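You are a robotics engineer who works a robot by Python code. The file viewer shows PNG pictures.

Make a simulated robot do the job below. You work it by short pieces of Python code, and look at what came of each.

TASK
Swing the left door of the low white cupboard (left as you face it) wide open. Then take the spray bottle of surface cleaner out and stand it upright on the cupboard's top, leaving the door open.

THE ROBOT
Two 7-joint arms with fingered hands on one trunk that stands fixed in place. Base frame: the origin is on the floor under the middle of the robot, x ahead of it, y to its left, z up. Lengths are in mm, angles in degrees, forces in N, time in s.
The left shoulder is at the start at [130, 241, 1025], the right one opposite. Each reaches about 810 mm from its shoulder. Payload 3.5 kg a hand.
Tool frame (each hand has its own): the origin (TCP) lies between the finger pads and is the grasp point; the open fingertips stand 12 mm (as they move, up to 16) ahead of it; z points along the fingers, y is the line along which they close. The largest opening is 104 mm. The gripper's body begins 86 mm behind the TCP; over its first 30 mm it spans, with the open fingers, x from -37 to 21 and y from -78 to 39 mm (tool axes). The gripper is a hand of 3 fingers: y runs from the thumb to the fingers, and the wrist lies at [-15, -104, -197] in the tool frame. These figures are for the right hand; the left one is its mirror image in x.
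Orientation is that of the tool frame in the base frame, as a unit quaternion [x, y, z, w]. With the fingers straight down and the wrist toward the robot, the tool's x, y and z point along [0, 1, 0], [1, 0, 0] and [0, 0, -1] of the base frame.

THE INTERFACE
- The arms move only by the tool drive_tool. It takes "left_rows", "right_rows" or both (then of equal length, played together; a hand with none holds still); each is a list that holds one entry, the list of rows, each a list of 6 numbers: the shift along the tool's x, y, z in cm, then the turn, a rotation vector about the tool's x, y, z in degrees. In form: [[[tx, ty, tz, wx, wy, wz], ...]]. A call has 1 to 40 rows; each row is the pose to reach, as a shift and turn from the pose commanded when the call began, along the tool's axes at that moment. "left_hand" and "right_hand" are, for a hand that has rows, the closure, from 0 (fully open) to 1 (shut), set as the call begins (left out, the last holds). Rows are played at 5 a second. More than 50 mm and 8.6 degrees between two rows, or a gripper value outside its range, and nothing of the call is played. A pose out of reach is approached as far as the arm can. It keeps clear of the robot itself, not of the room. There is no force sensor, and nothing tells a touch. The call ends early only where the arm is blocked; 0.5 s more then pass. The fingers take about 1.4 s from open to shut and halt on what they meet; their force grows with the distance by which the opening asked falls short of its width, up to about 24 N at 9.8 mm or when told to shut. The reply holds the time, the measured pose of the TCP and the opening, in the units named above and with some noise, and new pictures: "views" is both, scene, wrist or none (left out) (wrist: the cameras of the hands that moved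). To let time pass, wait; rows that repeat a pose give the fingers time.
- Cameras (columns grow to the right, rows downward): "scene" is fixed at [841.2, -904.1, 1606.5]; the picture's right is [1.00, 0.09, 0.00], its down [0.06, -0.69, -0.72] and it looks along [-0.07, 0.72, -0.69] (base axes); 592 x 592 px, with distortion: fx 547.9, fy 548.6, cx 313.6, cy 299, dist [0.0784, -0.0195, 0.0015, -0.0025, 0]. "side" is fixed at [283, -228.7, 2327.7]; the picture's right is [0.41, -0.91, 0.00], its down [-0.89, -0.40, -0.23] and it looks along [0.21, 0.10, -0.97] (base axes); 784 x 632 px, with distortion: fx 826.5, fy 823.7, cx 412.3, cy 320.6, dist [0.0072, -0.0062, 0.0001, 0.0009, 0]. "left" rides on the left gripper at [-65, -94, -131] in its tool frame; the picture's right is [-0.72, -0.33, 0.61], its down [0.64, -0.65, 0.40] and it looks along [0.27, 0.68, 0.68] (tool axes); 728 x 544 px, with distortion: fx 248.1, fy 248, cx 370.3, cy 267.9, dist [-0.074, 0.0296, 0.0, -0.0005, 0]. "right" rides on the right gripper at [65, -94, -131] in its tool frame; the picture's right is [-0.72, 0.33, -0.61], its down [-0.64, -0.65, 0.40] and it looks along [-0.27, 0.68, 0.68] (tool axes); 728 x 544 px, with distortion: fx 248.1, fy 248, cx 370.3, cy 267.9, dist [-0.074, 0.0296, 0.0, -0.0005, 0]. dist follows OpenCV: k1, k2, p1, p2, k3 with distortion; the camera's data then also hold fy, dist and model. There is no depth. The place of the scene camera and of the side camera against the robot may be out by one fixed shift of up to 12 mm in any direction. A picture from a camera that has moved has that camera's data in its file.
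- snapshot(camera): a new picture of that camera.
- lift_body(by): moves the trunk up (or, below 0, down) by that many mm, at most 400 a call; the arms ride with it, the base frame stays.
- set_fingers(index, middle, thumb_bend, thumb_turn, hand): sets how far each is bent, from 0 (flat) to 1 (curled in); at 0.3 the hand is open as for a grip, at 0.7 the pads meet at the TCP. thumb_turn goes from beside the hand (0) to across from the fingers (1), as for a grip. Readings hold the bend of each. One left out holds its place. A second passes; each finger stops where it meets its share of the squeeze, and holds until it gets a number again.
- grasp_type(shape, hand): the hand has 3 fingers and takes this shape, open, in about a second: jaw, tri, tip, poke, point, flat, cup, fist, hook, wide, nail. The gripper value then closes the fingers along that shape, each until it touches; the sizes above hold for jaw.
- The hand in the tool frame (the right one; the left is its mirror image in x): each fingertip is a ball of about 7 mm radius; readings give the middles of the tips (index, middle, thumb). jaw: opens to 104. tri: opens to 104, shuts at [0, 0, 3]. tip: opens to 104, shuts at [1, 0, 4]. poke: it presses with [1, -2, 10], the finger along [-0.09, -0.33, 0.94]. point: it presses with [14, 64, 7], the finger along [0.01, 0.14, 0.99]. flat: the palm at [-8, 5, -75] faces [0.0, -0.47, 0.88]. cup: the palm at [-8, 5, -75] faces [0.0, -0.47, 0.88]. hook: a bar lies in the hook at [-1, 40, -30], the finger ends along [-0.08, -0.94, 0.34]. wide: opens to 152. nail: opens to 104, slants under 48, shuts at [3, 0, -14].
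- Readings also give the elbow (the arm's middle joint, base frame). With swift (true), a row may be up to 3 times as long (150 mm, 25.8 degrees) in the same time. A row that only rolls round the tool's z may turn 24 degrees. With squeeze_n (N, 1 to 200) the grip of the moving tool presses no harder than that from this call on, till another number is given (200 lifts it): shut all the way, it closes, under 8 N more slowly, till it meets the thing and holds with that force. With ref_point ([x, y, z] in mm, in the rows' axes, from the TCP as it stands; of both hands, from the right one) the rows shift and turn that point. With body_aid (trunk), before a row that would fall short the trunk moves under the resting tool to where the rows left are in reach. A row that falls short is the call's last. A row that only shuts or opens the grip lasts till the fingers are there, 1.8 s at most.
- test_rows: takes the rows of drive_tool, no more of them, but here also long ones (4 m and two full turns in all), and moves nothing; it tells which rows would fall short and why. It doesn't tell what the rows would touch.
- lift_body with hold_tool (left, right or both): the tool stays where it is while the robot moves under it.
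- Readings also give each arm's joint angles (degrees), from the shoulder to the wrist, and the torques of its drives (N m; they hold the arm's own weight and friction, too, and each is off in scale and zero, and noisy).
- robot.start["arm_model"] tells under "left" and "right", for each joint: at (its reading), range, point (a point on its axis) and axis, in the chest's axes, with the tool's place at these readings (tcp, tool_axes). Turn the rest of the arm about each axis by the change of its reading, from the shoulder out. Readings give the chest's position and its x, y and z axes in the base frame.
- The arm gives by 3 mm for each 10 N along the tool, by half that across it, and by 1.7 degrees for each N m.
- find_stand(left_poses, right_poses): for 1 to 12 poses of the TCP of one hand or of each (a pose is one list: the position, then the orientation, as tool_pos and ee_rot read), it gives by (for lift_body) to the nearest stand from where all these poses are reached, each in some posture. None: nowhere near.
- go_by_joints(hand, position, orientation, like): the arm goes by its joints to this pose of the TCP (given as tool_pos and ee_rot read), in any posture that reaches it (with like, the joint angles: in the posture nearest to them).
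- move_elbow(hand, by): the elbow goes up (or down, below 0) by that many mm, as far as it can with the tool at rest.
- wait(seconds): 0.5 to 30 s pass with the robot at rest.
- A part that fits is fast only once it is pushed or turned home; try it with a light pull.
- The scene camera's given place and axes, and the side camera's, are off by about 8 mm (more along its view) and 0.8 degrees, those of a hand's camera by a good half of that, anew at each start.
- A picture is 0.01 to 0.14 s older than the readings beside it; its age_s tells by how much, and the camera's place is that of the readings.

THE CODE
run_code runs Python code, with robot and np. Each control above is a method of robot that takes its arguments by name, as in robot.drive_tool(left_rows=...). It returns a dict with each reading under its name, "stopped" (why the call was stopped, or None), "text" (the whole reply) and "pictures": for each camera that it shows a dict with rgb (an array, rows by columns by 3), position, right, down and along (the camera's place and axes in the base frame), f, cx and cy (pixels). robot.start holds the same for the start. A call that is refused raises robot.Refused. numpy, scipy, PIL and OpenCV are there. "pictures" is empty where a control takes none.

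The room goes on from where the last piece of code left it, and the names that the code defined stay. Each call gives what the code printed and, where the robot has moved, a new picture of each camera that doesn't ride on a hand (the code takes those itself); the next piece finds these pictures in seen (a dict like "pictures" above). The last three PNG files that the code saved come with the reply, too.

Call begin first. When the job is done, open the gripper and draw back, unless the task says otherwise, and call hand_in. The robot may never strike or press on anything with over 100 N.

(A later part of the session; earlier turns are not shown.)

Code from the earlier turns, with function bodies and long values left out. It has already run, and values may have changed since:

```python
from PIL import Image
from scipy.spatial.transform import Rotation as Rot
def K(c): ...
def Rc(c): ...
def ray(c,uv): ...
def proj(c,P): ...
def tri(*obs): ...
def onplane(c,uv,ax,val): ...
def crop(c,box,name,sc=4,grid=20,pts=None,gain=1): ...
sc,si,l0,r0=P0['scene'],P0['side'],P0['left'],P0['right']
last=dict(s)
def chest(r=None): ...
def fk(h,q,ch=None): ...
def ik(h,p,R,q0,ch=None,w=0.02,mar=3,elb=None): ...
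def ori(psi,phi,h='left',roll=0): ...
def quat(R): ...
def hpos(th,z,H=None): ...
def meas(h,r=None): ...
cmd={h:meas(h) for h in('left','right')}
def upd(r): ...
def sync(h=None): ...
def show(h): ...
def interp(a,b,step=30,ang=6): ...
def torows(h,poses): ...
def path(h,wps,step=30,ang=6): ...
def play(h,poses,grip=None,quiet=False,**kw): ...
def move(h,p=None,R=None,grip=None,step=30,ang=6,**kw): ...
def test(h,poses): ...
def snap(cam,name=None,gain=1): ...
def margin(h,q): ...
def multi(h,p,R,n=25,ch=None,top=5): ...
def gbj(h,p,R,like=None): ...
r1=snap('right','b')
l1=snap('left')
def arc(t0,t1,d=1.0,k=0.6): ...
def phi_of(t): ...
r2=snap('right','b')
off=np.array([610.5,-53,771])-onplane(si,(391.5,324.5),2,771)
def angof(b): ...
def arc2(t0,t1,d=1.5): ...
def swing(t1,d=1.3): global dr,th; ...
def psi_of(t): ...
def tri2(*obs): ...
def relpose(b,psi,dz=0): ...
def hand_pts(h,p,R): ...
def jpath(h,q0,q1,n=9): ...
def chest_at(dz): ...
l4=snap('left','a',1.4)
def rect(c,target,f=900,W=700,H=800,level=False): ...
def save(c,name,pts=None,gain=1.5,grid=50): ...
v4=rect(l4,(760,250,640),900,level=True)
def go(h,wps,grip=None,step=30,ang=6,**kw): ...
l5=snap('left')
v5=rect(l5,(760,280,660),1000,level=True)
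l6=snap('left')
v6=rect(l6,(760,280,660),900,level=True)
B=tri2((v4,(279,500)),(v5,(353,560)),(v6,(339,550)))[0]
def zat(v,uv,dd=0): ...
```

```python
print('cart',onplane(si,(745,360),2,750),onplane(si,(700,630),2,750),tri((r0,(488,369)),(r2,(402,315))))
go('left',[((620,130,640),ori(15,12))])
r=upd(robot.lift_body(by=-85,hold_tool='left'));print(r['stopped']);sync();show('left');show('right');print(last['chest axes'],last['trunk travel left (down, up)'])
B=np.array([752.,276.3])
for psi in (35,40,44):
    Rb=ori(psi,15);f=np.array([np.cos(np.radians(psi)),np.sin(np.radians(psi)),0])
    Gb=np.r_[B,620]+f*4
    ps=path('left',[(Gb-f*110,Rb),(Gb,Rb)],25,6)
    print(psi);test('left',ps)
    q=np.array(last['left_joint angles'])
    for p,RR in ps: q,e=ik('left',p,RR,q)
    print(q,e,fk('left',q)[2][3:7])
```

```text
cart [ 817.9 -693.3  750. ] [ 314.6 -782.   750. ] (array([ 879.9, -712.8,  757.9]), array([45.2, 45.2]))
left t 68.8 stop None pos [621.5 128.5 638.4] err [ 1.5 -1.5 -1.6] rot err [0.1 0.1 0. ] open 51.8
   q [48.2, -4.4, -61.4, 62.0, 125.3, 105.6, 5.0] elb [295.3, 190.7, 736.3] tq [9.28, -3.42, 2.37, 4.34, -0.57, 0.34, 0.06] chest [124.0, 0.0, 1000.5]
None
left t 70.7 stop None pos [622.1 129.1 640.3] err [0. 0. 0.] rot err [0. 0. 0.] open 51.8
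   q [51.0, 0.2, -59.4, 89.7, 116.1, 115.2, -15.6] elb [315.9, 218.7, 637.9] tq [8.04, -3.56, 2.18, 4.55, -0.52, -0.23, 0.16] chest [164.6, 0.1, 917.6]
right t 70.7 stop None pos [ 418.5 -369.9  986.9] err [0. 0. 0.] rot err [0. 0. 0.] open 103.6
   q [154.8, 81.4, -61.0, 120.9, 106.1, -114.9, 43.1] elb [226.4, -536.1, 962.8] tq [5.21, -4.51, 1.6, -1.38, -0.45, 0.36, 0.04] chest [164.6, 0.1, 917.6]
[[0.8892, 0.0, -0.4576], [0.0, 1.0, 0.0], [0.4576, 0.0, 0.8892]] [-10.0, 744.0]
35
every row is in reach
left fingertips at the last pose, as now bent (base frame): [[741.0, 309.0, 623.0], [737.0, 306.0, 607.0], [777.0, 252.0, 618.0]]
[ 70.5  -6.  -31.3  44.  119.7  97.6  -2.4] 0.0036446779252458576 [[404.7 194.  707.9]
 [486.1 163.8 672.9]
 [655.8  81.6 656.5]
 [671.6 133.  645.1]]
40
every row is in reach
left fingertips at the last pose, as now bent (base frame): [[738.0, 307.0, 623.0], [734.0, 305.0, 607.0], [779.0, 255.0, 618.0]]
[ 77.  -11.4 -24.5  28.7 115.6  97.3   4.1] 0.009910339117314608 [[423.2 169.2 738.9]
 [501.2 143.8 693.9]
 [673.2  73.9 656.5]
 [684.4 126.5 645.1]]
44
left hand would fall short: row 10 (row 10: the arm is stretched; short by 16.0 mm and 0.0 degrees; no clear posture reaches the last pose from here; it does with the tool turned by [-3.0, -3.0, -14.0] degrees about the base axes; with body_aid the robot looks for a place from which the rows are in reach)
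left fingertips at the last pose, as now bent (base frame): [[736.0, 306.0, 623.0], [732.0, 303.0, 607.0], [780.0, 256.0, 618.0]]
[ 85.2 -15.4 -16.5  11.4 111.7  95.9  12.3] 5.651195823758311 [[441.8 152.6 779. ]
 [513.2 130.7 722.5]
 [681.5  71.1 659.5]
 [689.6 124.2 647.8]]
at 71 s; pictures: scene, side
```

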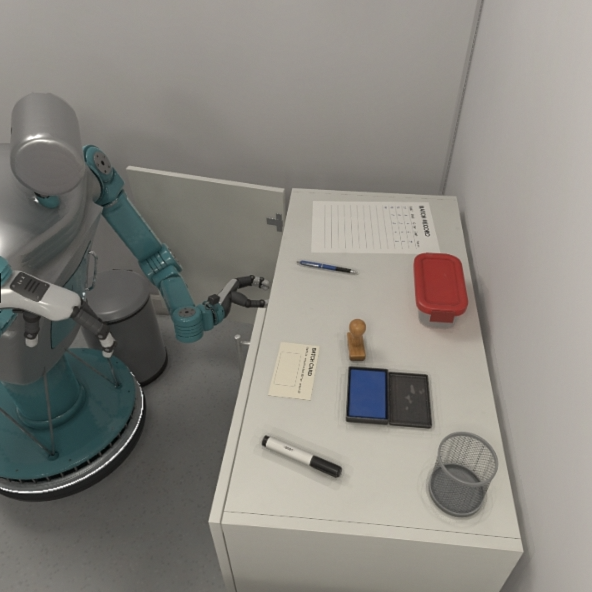

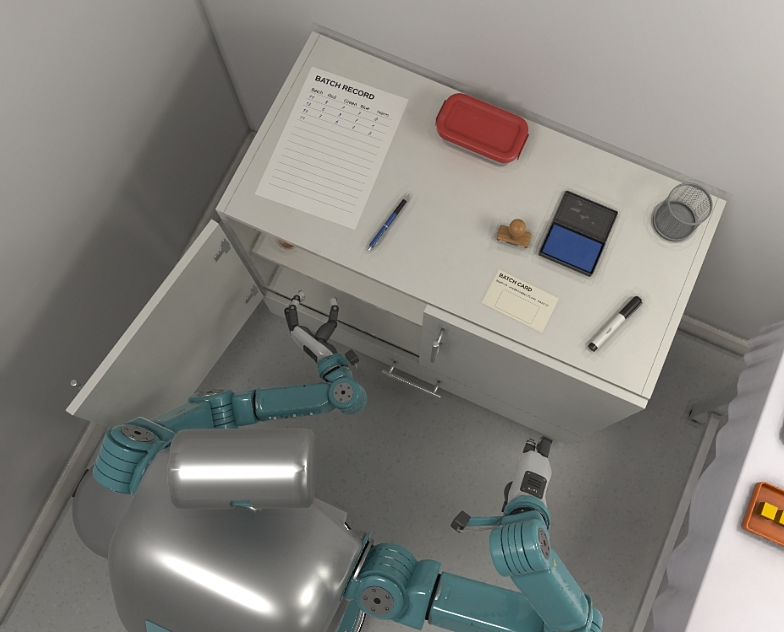

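```python
psi=38;Rb=ori(psi,15);fb=np.array([np.cos(np.radians(psi)),np.sin(np.radians(psi)),0])
Gb=np.r_[B,620]+fb*4
go('left',[(Gb-fb*120,ori(30,15)),(Gb-fb*75,Rb)],grip=0.25,step=20,ang=4)
l7=snap('left')
v7=rect(l7,(752,276,660),650,level=True)
side=np.array([-np.sin(np.radians(45)),np.cos(np.radians(45)),0])
save(v7,'a',pts=[np.r_[B,z]+side*k for z in (560,620) for k in (-27.5,0,27.5)]+[(753.7,277.7,721.5),(718.8,331.5,665.7)],gain=1.3)
Image.fromarray(np.clip(l7['rgb']*1.3,0,255).astype(np.uint8)).save('c.png')
```

```text
left t 72.7 stop None pos [694.6 232.1 618.9] err [-1.5 -0.5 -1.1] rot err [0.1 0.3 0.1] open 76.0
   q [65.8, -4.0, -45.4, 58.1, 127.2, 115.1, -3.1] elb [382.3, 199.7, 682.7] tq [11.97, -2.07, 1.62, 4.76, -0.57, 0.21, 0.07] chest [164.7, -0.0, 916.9]
at 73 s; pictures: scene, side, a.png, c.png
```

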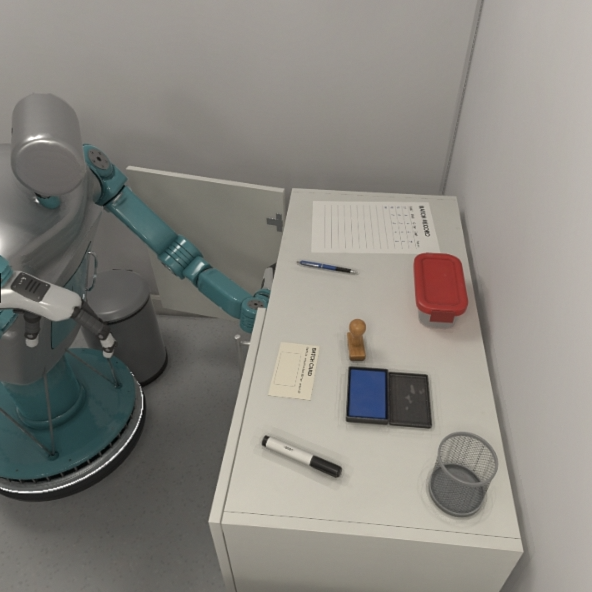

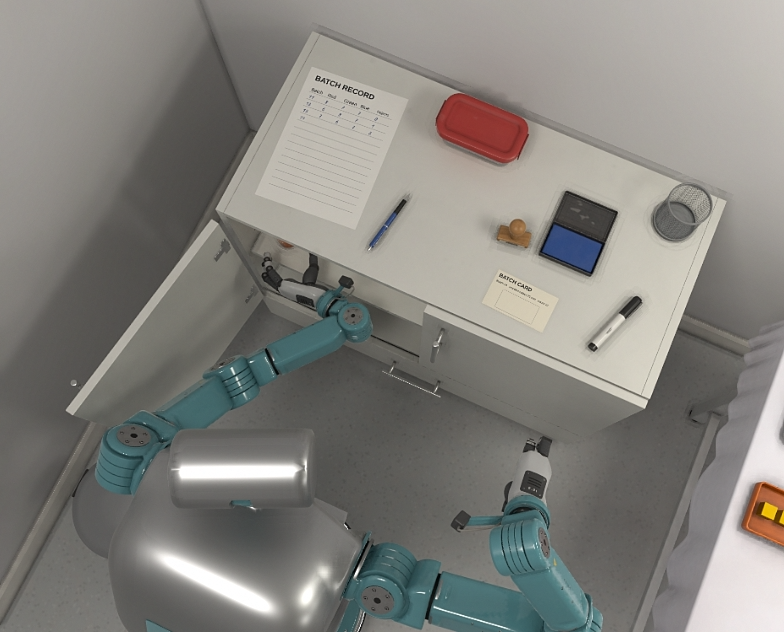

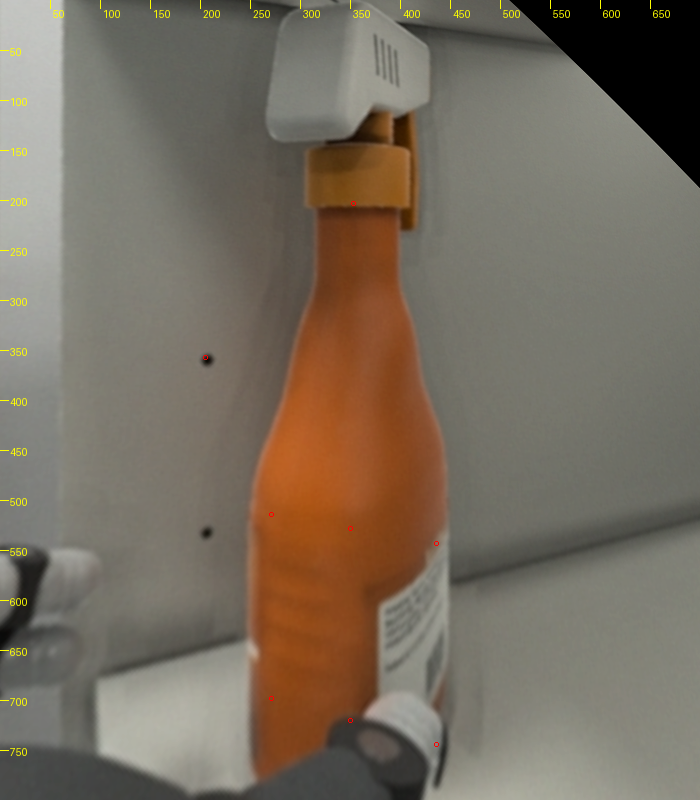

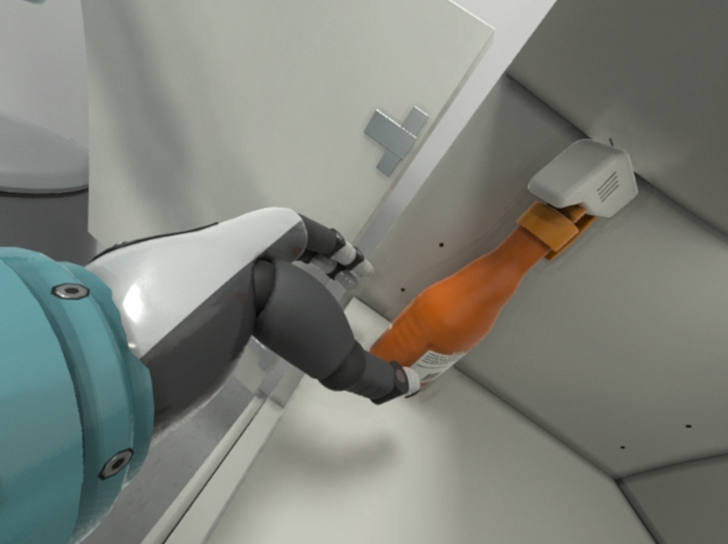

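```python
Gb=np.r_[B,620]+fb*6+np.array([0.8,0,0.8])
go('left',[(Gb,Rb)],step=10,ang=4)
l8=snap('left')
v8=rect(l8,(752,276,660),500,level=True)
save(v8,'a',pts=[np.r_[B,z]+side*k for z in (560,620) for k in (-27.5,0,27.5)]+[(753.7,277.7,721.5),(718.8,331.5,665.7)],gain=1.3)
Image.fromarray(np.clip(l8['rgb']*1.3,0,255).astype(np.uint8)).save('c.png')
print(last['left_fingertips'])
```

```text
left t 74.6 stop None pos [756.2 280.9 619.2] err [-1.3  0.9 -1.6] rot err [ 0.1  0.2 -0. ] open 76.0
   q [79.4, -2.8, -53.8, 35.9, 145.0, 104.2, 6.5] elb [429.9, 205.2, 737.7] tq [14.08, -0.71, 2.26, 3.89, -0.67, 0.32, 0.07] chest [164.6, -0.1, 917.1]
[[-6.1, 46.3, 4.1], [10.9, 45.7, 4.1], [-0.6, -47.6, 3.5]]
at 75 s; pictures: scene, side, a.png, c.png
```

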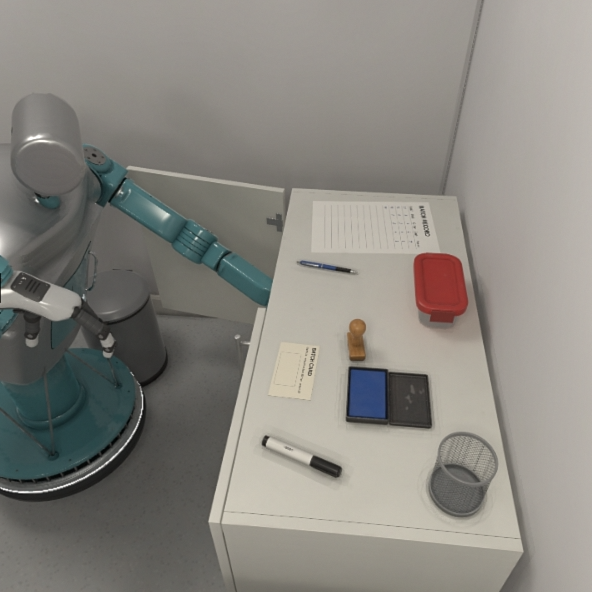

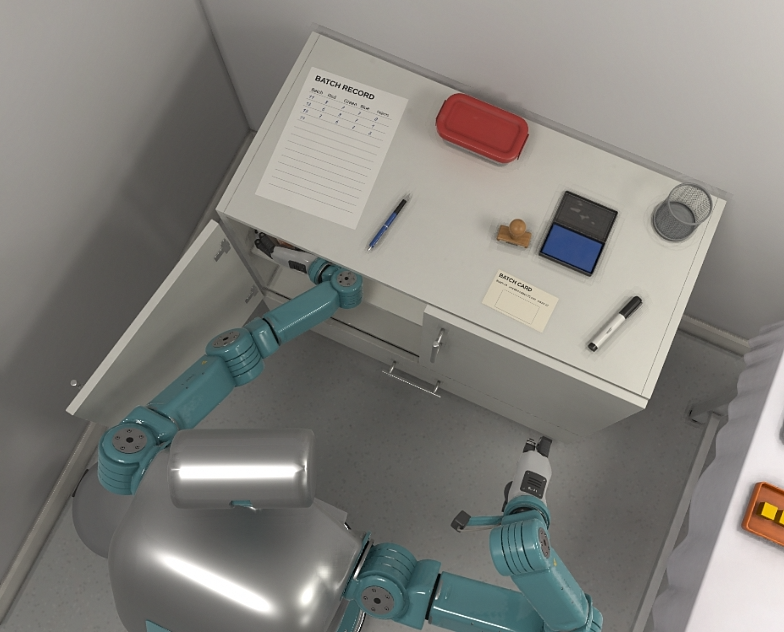

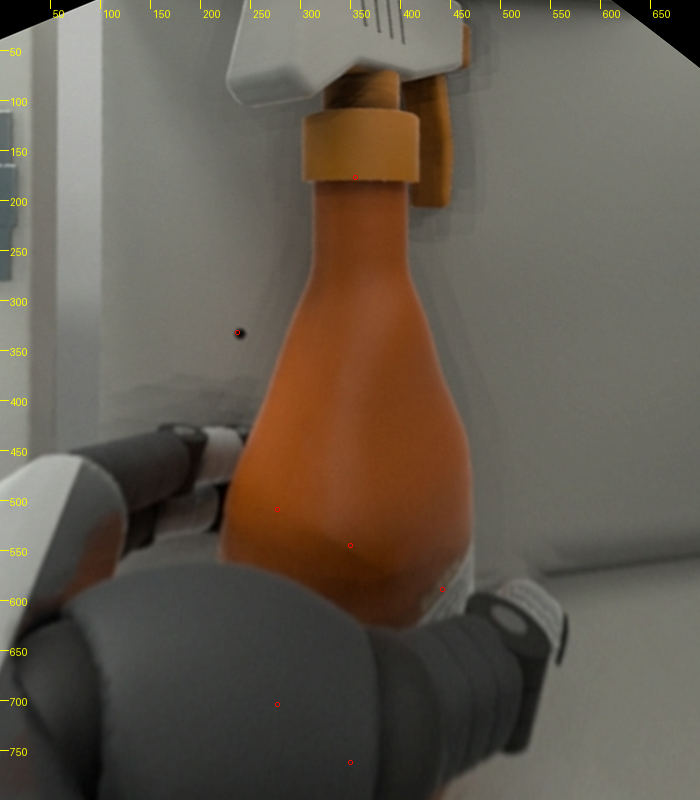

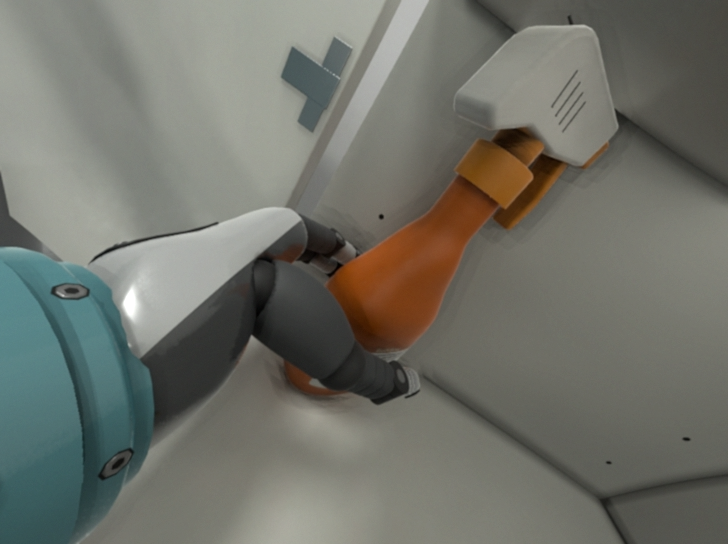

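```python
play('left',[cmd['left']]*3,grip=1.0,squeeze_n=6)
print(last['left_fingertips'],last['left_bend'])
play('left',[cmd['left']]*3,grip=1.0,squeeze_n=200)
print(last['left_fingertips'],last['left_bend'])
l9=snap('left')
Image.fromarray(np.clip(l9['rgb']*1.3,0,255).astype(np.uint8)).save('c.png')
v9=rect(l9,(752,276,660),500,level=True)
save(v9,'a',pts=[(753.7,277.7,721.5),(718.8,331.5,665.7)],gain=1.3)
```

```text
left t 76.5 stop None pos [756.1 281.1 619. ] err [-1.4  1.1 -1.8] rot err [ 0.1  0.2 -0. ] open 47.3
   q [79.4, -2.7, -53.7, 36.1, 145.0, 104.2, 6.4] elb [429.9, 205.2, 737.7] tq [14.48, -1.44, 1.88, 4.2, -0.68, 0.36, 0.1] chest [164.6, -0.1, 917.1]
[[-5.9, 30.6, 4.3], [11.4, 30.3, 3.8], [-0.5, -30.9, 3.1]] [0.53, 0.52, 0.51, 1.0]
left t 77.3 stop None pos [756.  281.  618.9] err [-1.5  1.  -1.9] rot err [ 0.2  0.3 -0. ] open 41.9
   q [79.4, -2.7, -53.7, 36.0, 144.9, 104.2, 6.4] elb [429.9, 205.2, 737.7] tq [14.77, -1.42, 1.96, 3.4, -0.76, 0.45, 0.14] chest [164.7, -0.1, 917.1]
[[-5.6, 29.3, 3.8], [11.3, 28.6, 4.3], [0.0, -30.1, 2.6]] [0.53, 0.53, 0.55, 1.0]
at 77 s; pictures: scene, side, c.png, a.png
```

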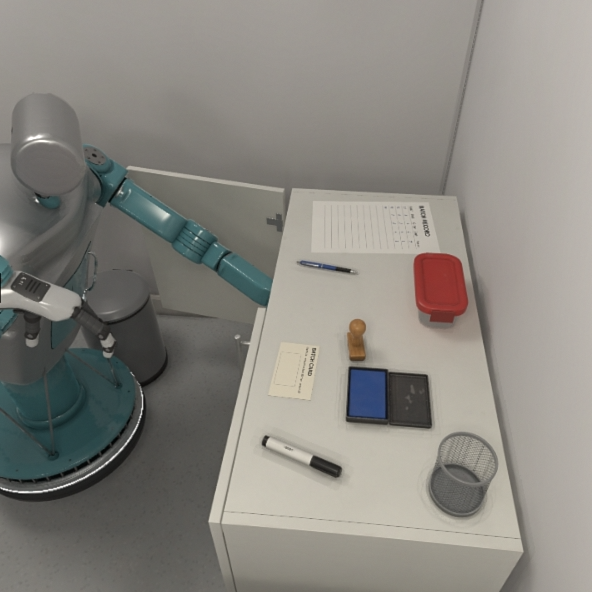

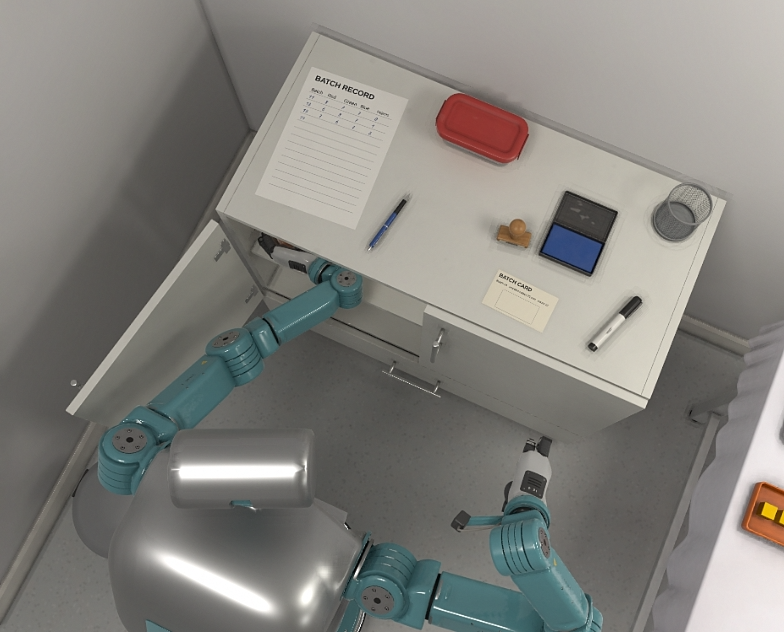

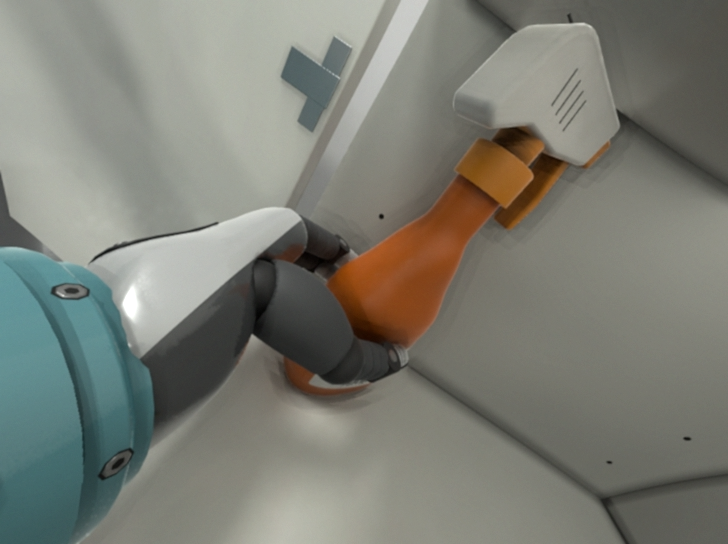

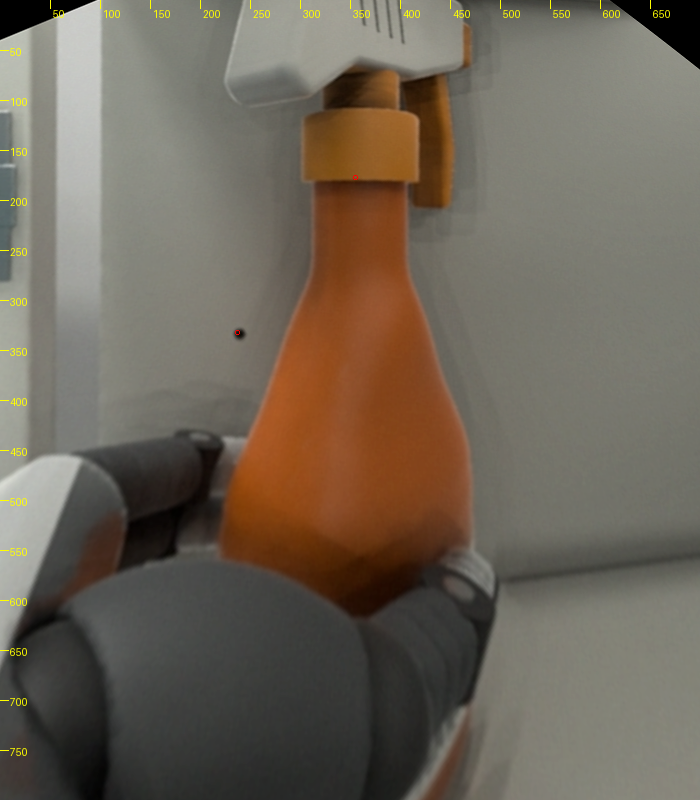

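```python
zg=meas('left')[0][2];Rg_=meas('left')[1];pg_=meas('left')[0]
go('left',[(Gb+[0,0,8]-fb*2,Rb),(Gb+[0,0,8]-fb*20,Rb)],step=4)
print(last['left_fingertips'])
l10=snap('left')
Image.fromarray(np.clip(l10['rgb']*1.3,0,255).astype(np.uint8)).save('c.png')
Image.fromarray((np.clip(l10['rgb']*.7+l9['rgb']*.7,0,255)).astype(np.uint8)).save('a.png')
```

```text
left t 79.2 stop None pos [742.3 269.  626.4] err [ 0.5  1.3 -2.4] rot err [ 0.  -0.   0.1] open 40.8
   q [75.7, -1.3, -51.2, 45.8, 140.3, 109.2, 2.5] elb [421.4, 211.9, 715.6] tq [17.04, -2.07, 1.93, 4.51, -1.9, 0.49, 0.3] chest [166.8, -0.1, 915.3]
[[-5.6, 29.3, 3.8], [11.3, 28.6, 4.3], [0.0, -30.1, 2.6]]
at 79 s; pictures: scene, side, c.png, a.png
```

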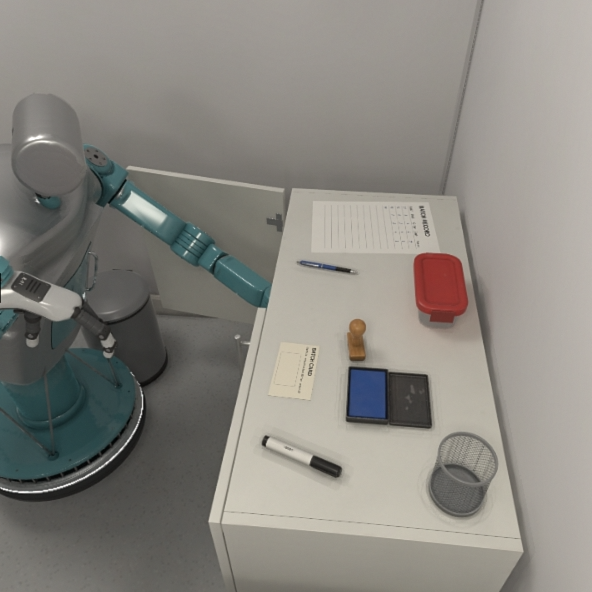

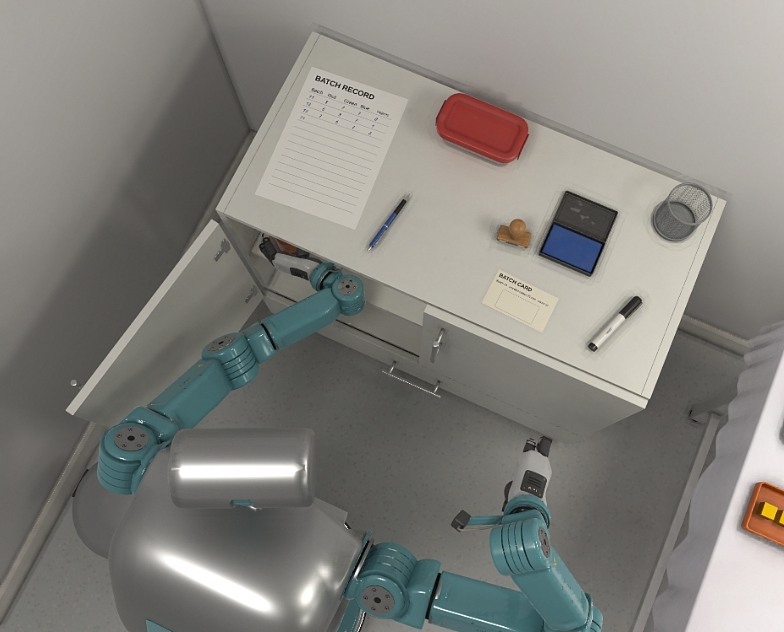

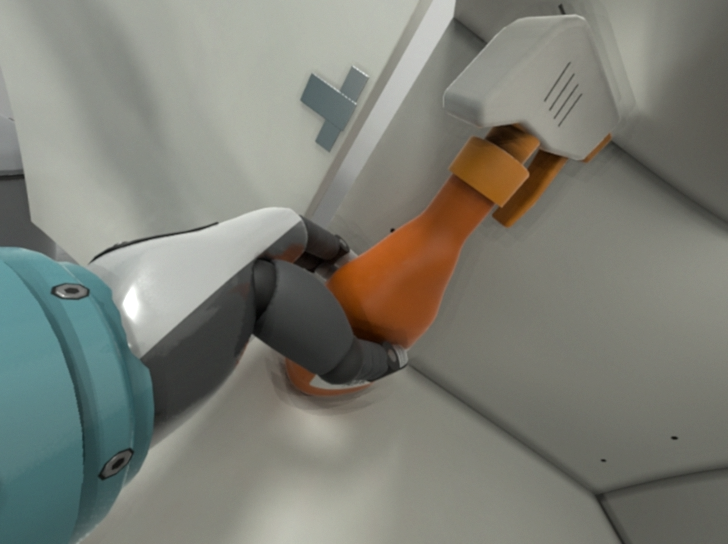

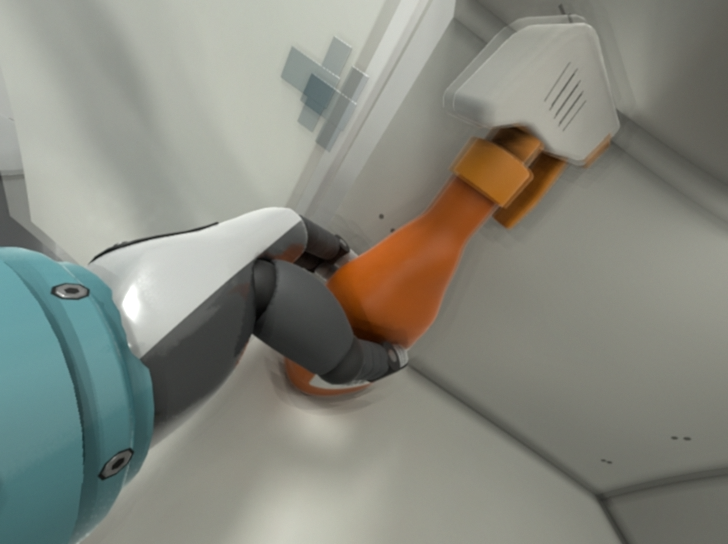

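```python
zc=Gb[2]+8
go('left',[((700,238,zc),ori(33,15)),((655,210,zc),ori(25,15))],step=10,ang=3)
l11=snap('left')
Image.fromarray((np.clip(l10['rgb']*.7+l11['rgb']*.7,0,255)).astype(np.uint8)).save('a.png')
Image.fromarray(np.clip(l11['rgb']*1.3,0,255).astype(np.uint8)).save('c.png')
```

```text
left t 82.0 stop None pos [653.9 210.6 626.6] err [-1.1  0.6 -2.2] rot err [-0.1  0.1 -0. ] open 40.6
   q [50.6, 1.1, -44.7, 85.5, 116.2, 110.2, -16.8] elb [323.7, 225.7, 637.5] tq [12.04, -2.97, 1.76, 5.95, -1.86, -0.26, 0.32] chest [166.6, -0.2, 915.4]
at 82 s; pictures: scene, side, a.png, c.png
```

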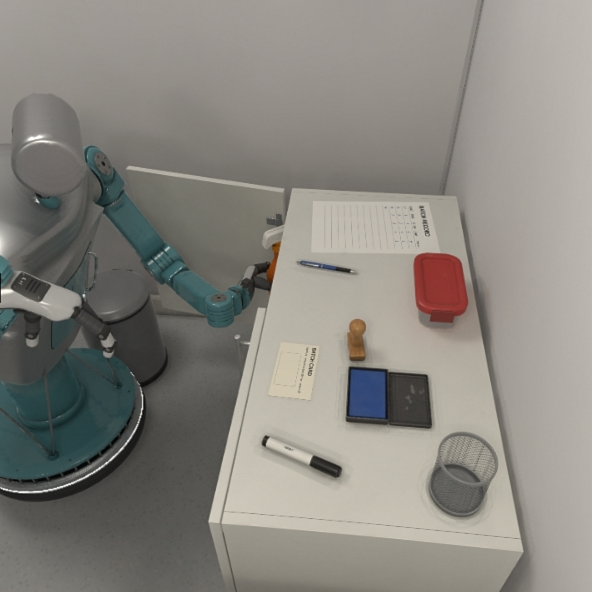

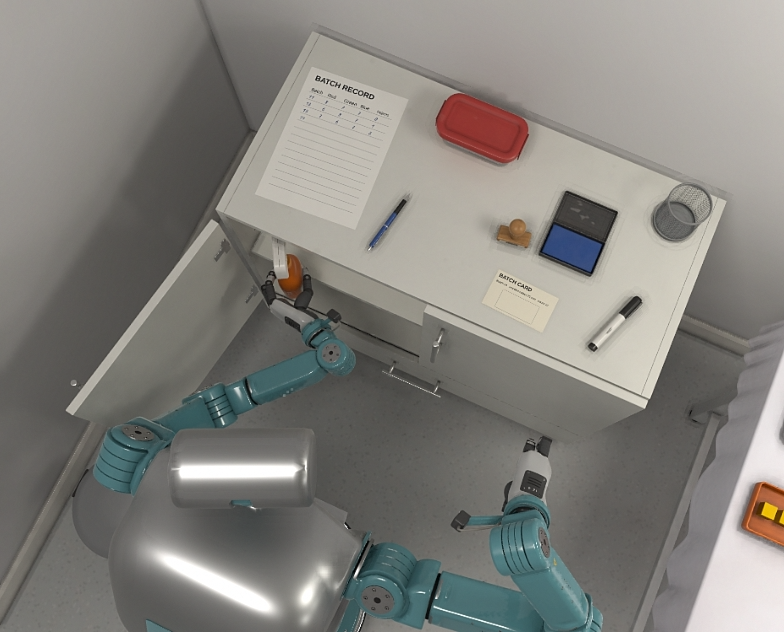

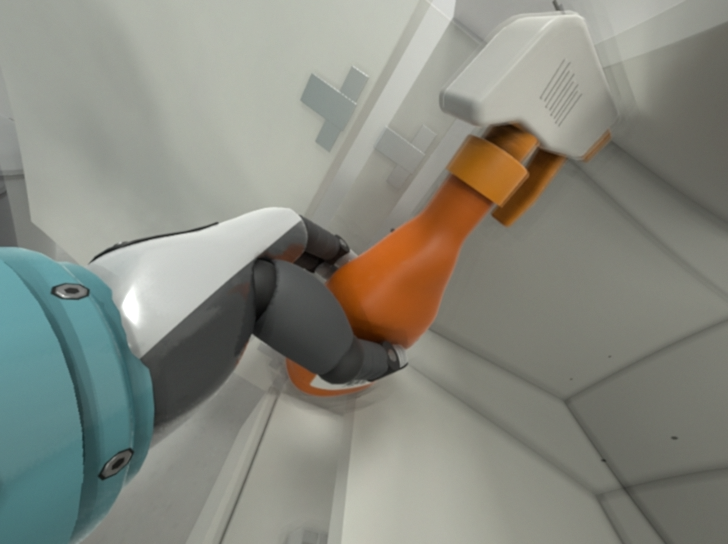

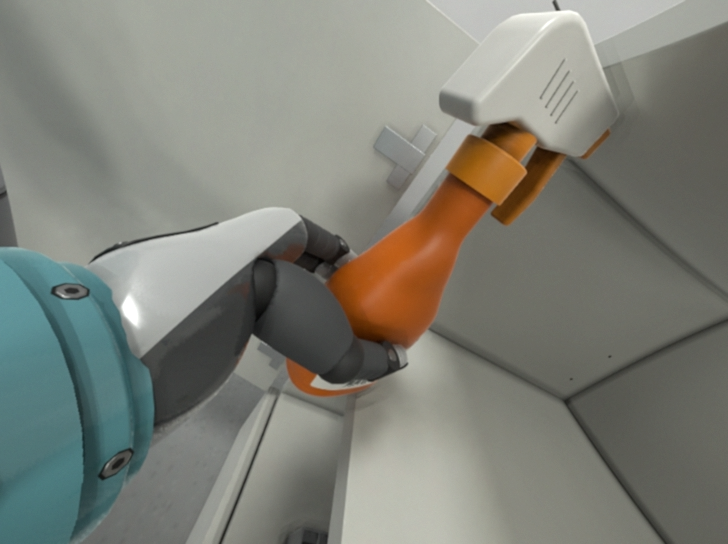

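```python
go('left',[((565,180,zc),ori(8,17))],step=14,ang=3)
zt=815
def top(uv): return onplane(si,uv,2,zt)+off
print('paper',[top(u)[:2] for u in ((311,68),(408,98),(358,228),(256,195))])
print('pen',top((369,250))[:2],top((408,196))[:2])
print('stamp',top((497,235))[:2],top((530,245))[:2],'card',[top(u)[:2] for u in ((498,268),(483,300),(542,332))])
print('box',top((437,135))[:2],top((510,168))[:2])
print('top z',tri((l0,(486,125)),(r0,(261,230))),tri((l0,(413,199)),(r0,(153,151))),tri((l1,(592,238)),(l0,(614,47)),(r0,(316.5,322)),(r1,(213,196))))
```

```text
left t 83.8 stop None pos [565.3 178.9 629.8] err [ 0.3 -1.1  1. ] rot err [ 0.2 -0.   0. ] open 40.6
   q [33.4, 10.6, -52.8, 113.6, 110.9, 106.0, -26.1] elb [230.3, 273.2, 611.2] tq [7.42, -1.46, 2.3, 6.7, -1.68, -0.5, 0.25] chest [166.6, -0.3, 915.6]
paper [array([1020.8,  314.6]), array([1041. ,  107.7]), array([749.4,  81.1]), array([728.9, 291.5])]
pen [717.7  42.7] [849.5  20.5]
stamp [ 847.1 -169.1] [ 854.6 -234.8] card [array([ 786.6, -196.9]), array([ 716.5, -195.9]), array([ 705. , -321.1])]
box [991.1  21.7] [ 985.8 -137.8]
top z (array([747.3,  85.4, 817.2]), array([1.5, 1.5])) (array([729.6, 294.7, 819. ]), array([1.5, 1.5])) (array([ 666.6, -101.7,  815.6]), array([4.5, 0.9, 1.1, 3.8]))
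at 84 s; pictures: scene, side
```

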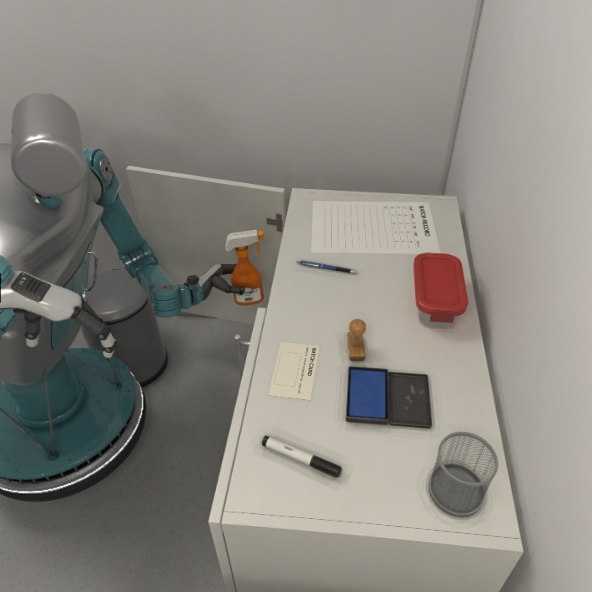

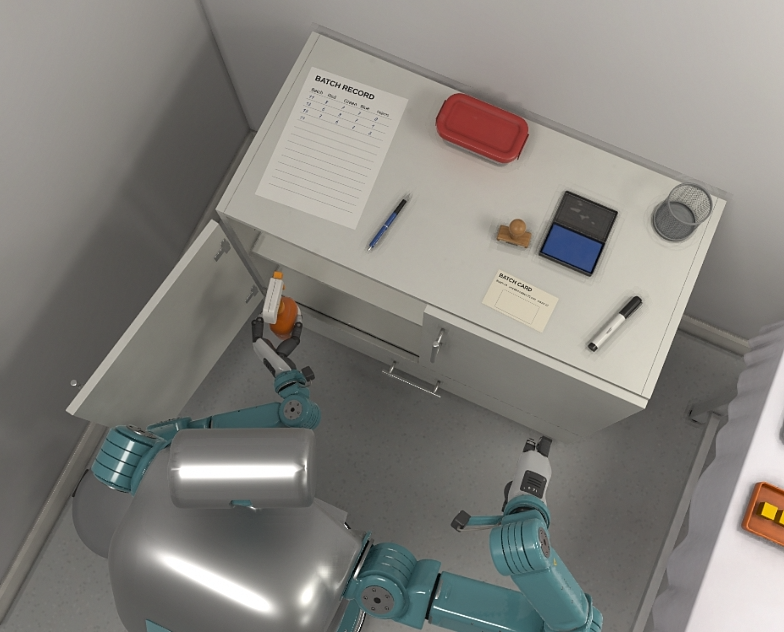

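```python
r=upd(robot.lift_body(by=140));print(r['stopped']);sync();show('left')
ps=path('left',[((570,110,850),ori(-15,17)),((600,50,925),ori(-35,17)),((770,-68,925),ori(-42,17)),((770,-68,880),ori(-42,17))],22,4)
test('left',ps)
q=np.array(last['left_joint angles'])
for i,(p,RR) in enumerate(ps):
    q,e=ik('left',p,RR,q)
    if i%3==0:
        pts=fk('left',q)[2];print(p,q,round(e,1),'elb',pts[3],'wr',pts[5])
```

```text
None
left t 86.0 stop None pos [566.5 179.5 764.4] err [0. 0. 0.] rot err [0. 0. 0.] open 40.6
   q [31.6, 9.0, -50.5, 102.3, 118.8, 102.7, -22.9] elb [216.4, 265.2, 766.8] tq [10.47, -1.43, 3.0, 6.83, -1.87, -0.38, 0.24] chest [102.3, -0.1, 1055.2]
every row is in reach
left fingertips at the last pose, as now bent (base frame): [[792.0, -50.0, 888.0], [788.0, -47.0, 872.0], [750.0, -92.0, 883.0]]
[567.1 167.9 778.7] [ 31.9   9.9 -51.5 106.  119.9 101.6 -25.9] 0.0 elb [220.  270.2 764.6] wr [382.3  49.4 821.8]
[568.8 133.2 821.5] [ 34.   12.  -53.3 115.8 124.8  98.2 -34.7] 0.0 elb [229.7 280.4 769.4] wr [364.1  54.1 864.7]
[576.  98. 865.] [ 38.3  12.8 -53.1 122.7 133.6  94.3 -43. ] 0.0 elb [250.1 284.9 778.8] wr [359.5  62.2 908.2]
[594.  62. 910.] [ 45.1  12.6 -50.1 125.1 147.   89.5 -50.6] 0.0 elb [282.2 284.6 796.5] wr [374.7  72.  953.2]
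[634.   26.4 925. ] [ 51.6   9.  -48.4 115.9 154.1  82.9 -52. ] 0.0 elb [311.6 266.3 815. ] wr [416.7  56.9 968.2]
[685.  -9. 925.] [ 57.9   3.6 -48.1 100.8 156.3  74.8 -50.4] 0.0 elb [336.9 238.2 836.4] wr [468.9  29.5 968.2]
[736.  -44.4 925. ] [ 64.9  -2.4 -47.7  83.  157.8  65.1 -48.2] 0.0 elb [360.  206.4 865.8] wr [521.5   2.  968.2]
[770. -68. 910.] [ 69.3  -7.2 -47.9  67.5 156.6  55.9 -44.4] 0.0 elb [370.2 181.6 886.8] wr [556.7 -16.4 953.2]
at 86 s; pictures: scene, side
```

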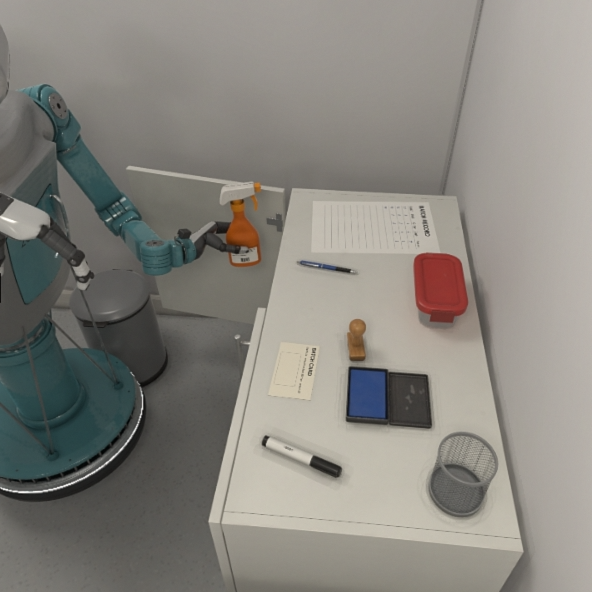

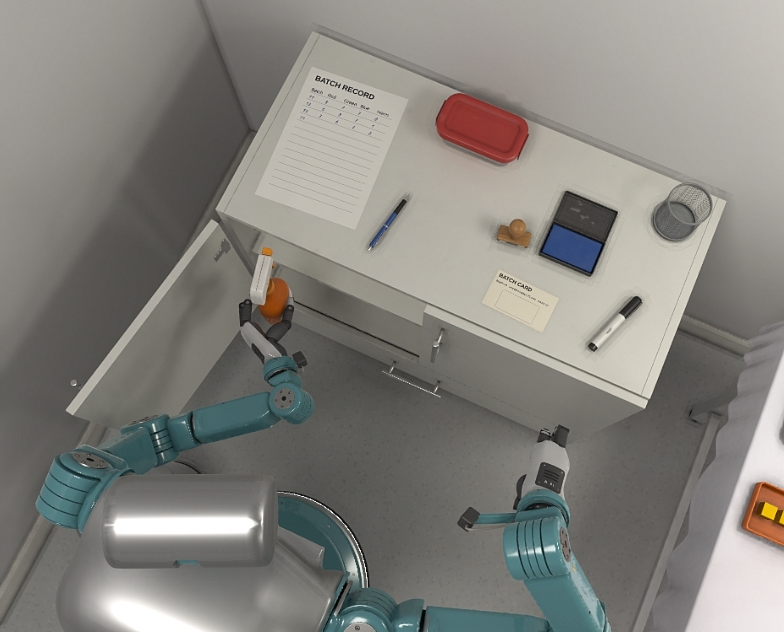

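```python
go('left',[((570,110,850),ori(-15,17)),((600,50,925),ori(-35,17))],step=20,ang=4)
go('left',[((770,-68,922),ori(-42,17))],step=20,ang=4)
l12=snap('left');r12=snap('right')
Image.fromarray((np.clip(l9['rgb']*.6+l12['rgb']*.5,0,255)).astype(np.uint8)).save('c.png')
pb=meas('left')[0]
v12=rect(l12,pb+[-4,4,41],500,level=True);save(v12,'a',gain=1.1)
vr12=rect(r12,pb+[0,0,41],1100,level=True);save(vr12,'b',gain=1.1)
```

```text
left t 88.9 stop None pos [599.   53.  927.6] err [-1.   3.   2.6] rot err [ 0.  -0.  -0.3] open 40.5
   q [47.1, 12.1, -47.6, 125.6, 152.5, 87.4, -54.4] elb [286.7, 284.7, 804.8] tq [11.63, -1.57, 4.62, 6.11, -1.36, -1.59, 0.31] chest [100.4, 0.5, 1056.1]
left t 91.5 stop None pos [766.2 -69.8 922.3] err [-3.8 -1.8  0.3] rot err [-0.1 -0.1 -0. ] open 40.5
   q [75.5, -3.3, -57.2, 68.5, 163.7, 59.7, -37.8] elb [382.7, 198.4, 910.7] tq [17.89, -2.7, 5.67, 6.2, -1.21, -0.9, 0.22] chest [100.7, 0.4, 1055.6]
at 91 s; pictures: scene, side, c.png, a.png, b.png
```

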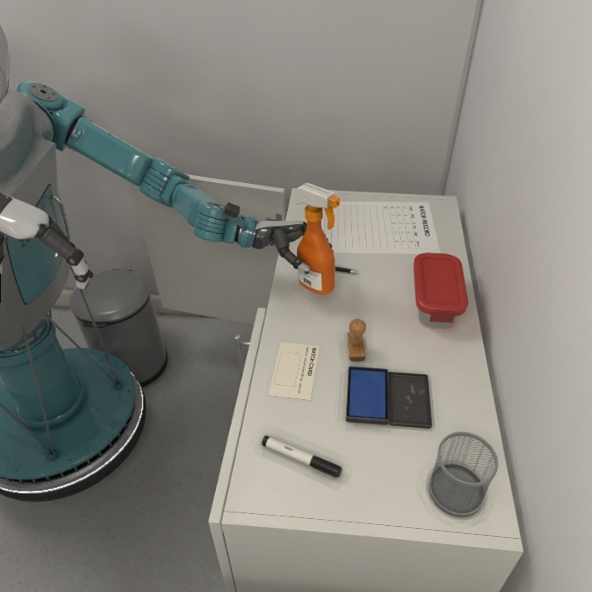

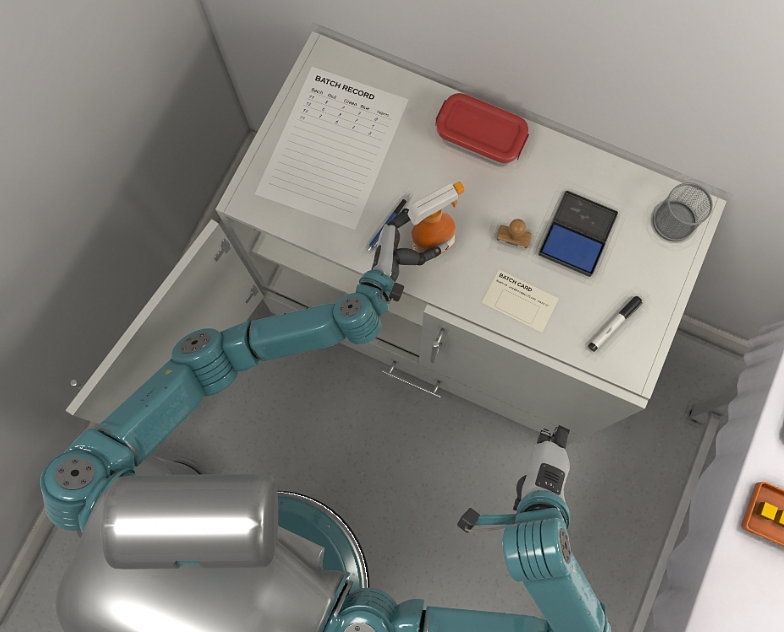

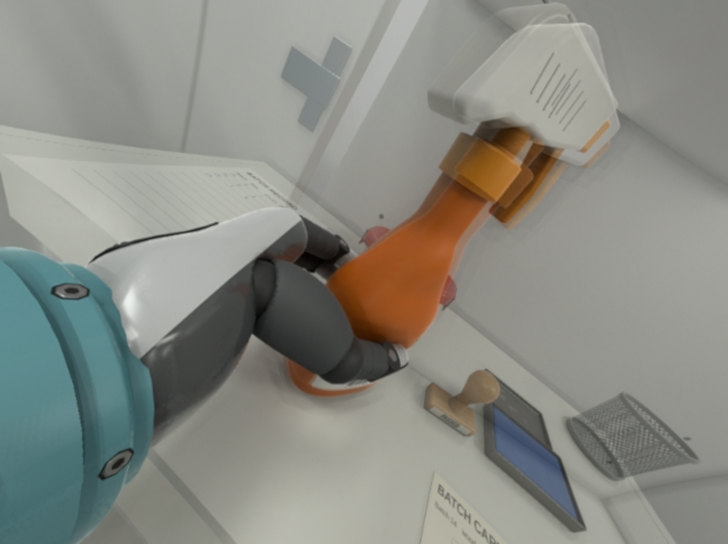

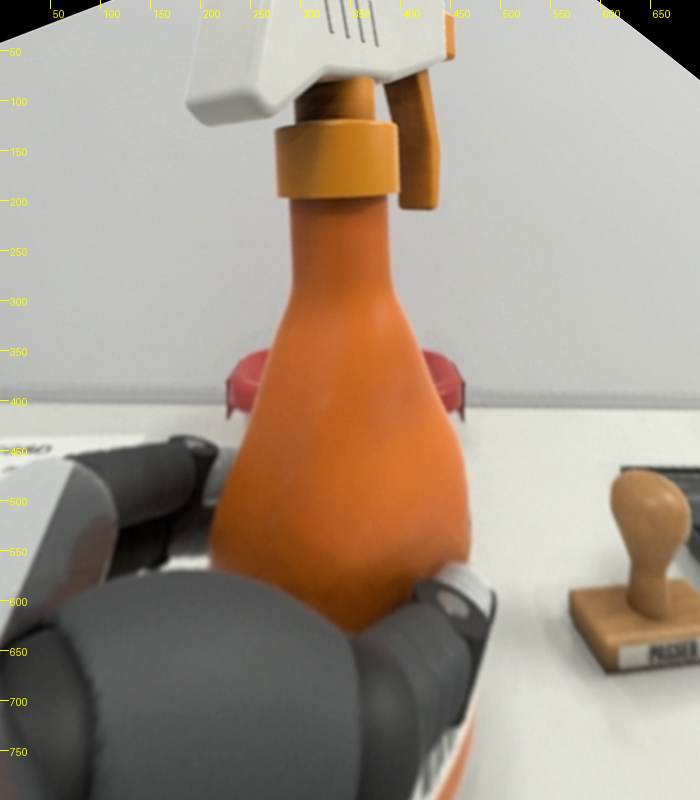

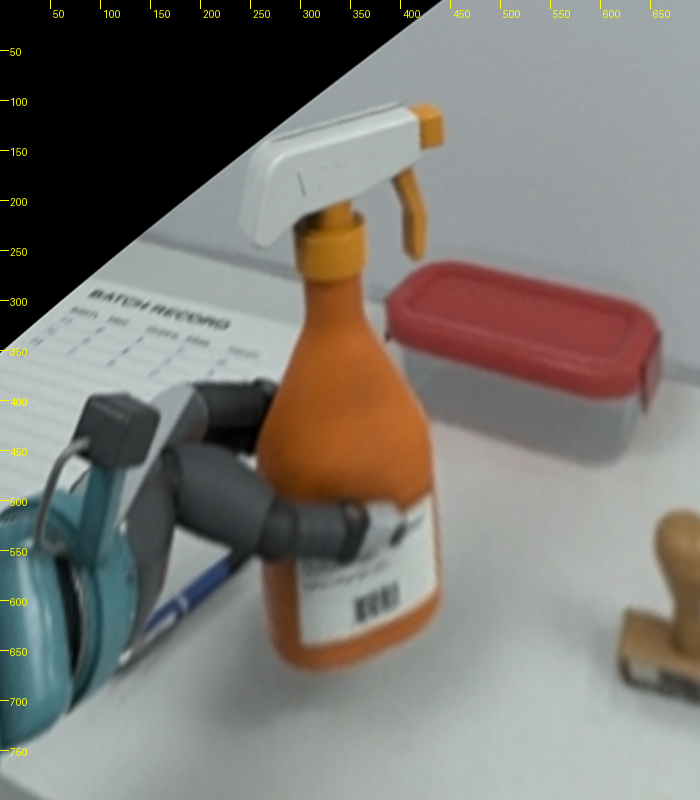

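```python
o,d=ray(v9,(360,182));Dn=np.linalg.norm(np.array([753.7,277.7])-o[:2]);col=o+d*Dn/np.linalg.norm(d[:2])
ct=Rg_.T@(col-pg_);piv=np.array([0,0,3.5])
p,R=meas('left')
for a in range(-8,9,1):
    Q=Rot.from_euler('y',a,degrees=True).as_matrix()
    if a>=-8: 
        w=p+R@(piv+Q@(ct-piv));up=R@Q@Rg_.T@np.array([0,0,1.])
        print(a,proj(v12,w)[0],proj(vr12,w)[0],'tilt',np.degrees(up[:2]))
```

```text
-8 [333.3 185.8] [321.5 276.7] tilt [-4.4  4.5]
-7 [338.  184.7] [325.3 275.4] tilt [-3.7  3.8]
-6 [342.7 183.8] [329.  274.2] tilt [-2.9  3.2]
-5 [347.2 183. ] [332.7 273. ] tilt [-2.2  2.5]
-4 [351.7 182.4] [336.5 272. ] tilt [-1.5  1.8]
-3 [356.  181.8] [340.2 271. ] tilt [-0.7  1.1]
-2 [360.3 181.4] [343.9 270. ] tilt [0.  0.5]
-1 [364.6 181.1] [347.7 269.2] tilt [ 0.8 -0.2]
0 [368.7 181. ] [351.4 268.4] tilt [ 1.5 -0.9]
1 [372.8 180.9] [355.1 267.6] tilt [ 2.3 -1.5]
2 [376.8 181. ] [358.8 267. ] tilt [ 3.  -2.2]
3 [380.7 181.1] [362.5 266.4] tilt [ 3.7 -2.9]
4 [384.6 181.4] [366.2 265.9] tilt [ 4.5 -3.5]
5 [388.4 181.7] [369.9 265.5] tilt [ 5.2 -4.2]
6 [392.1 182.2] [373.5 265.1] tilt [ 6.  -4.9]
7 [395.8 182.8] [377.2 264.8] tilt [ 6.7 -5.5]
8 [399.3 183.4] [380.8 264.6] tilt [ 7.4 -6.2]
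at 91 s; pictures: none, as the robot has not moved
```

```python
Rp=ori(-42,22)
go('left',[((772,-68,892),Rp)],step=8,ang=2)
def jac_fz(h):
    q=np.array(last[h+'_joint angles']);p0=fk(h,q)[0]
    return np.array([(fk(h,q+np.eye(7)[i]*0.1)[0]-p0)/np.radians(.1)/1000 for i in range(7)])
print(jac_fz('left')[:,2]*100)
for z in (887,884,881.5):
    play('left',[(np.array([772,-68,z]),Rp)]*2)
l13=snap('left');r13=snap('right')
pb=meas('left')[0]
v13=rect(l13,pb+[-4,4,41],500,level=True);save(v13,'a',gain=1.1)
vr13=rect(r13,pb+[0,0,41],1100,level=True);save(vr13,'b',gain=1.1)
```

```text
left t 93.4 stop None pos [769.4 -68.8 897.4] err [-2.6 -0.8  5.4] rot err [-0.1  0.  -0. ] open 40.5
   q [73.6, -5.5, -54.0, 65.2, 164.0, 59.3, -44.1] elb [380.0, 188.3, 905.7] tq [17.82, -3.31, 4.71, 6.74, -1.3, -1.06, 0.31] chest [100.5, 0.4, 1056.3]
[ 65.1 -16.5  19.6  35.2 -13.4 -11.7   3.6]
left t 93.9 stop None pos [769.1 -67.7 892.2] err [-2.9  0.3  5.2] rot err [0.1 0.1 0. ] open 40.5
   q [73.1, -5.5, -54.2, 65.0, 163.5, 58.9, -43.7] elb [376.8, 185.5, 905.0] tq [18.3, -4.38, 4.94, 6.48, -1.3, -1.19, 0.33] chest [100.6, 0.4, 1056.3]
left t 94.6 stop None pos [769.9 -67.6 889.1] err [-2.1  0.4  5.1] rot err [ 0. -0.  0.] open 40.5
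   q [73.5, -5.0, -55.5, 65.0, 163.9, 59.0, -42.5] elb [376.2, 192.3, 902.0] tq [17.92, -3.28, 5.11, 6.5, -1.16, -1.07, 0.25] chest [100.6, -0.2, 1055.6]
left t 95.2 stop None pos [770.  -66.9 884.9] err [-2.   1.1  3.4] rot err [ 0.1 -0.  -0.1] open 40.5
   q [73.3, -5.1, -55.5, 64.4, 163.6, 58.4, -42.2] elb [378.6, 190.9, 902.9] tq [18.01, -4.24, 5.23, 6.42, -1.3, -1.12, 0.3] chest [100.5, -0.2, 1055.6]
at 95 s; pictures: scene, side, a.png, b.png
```

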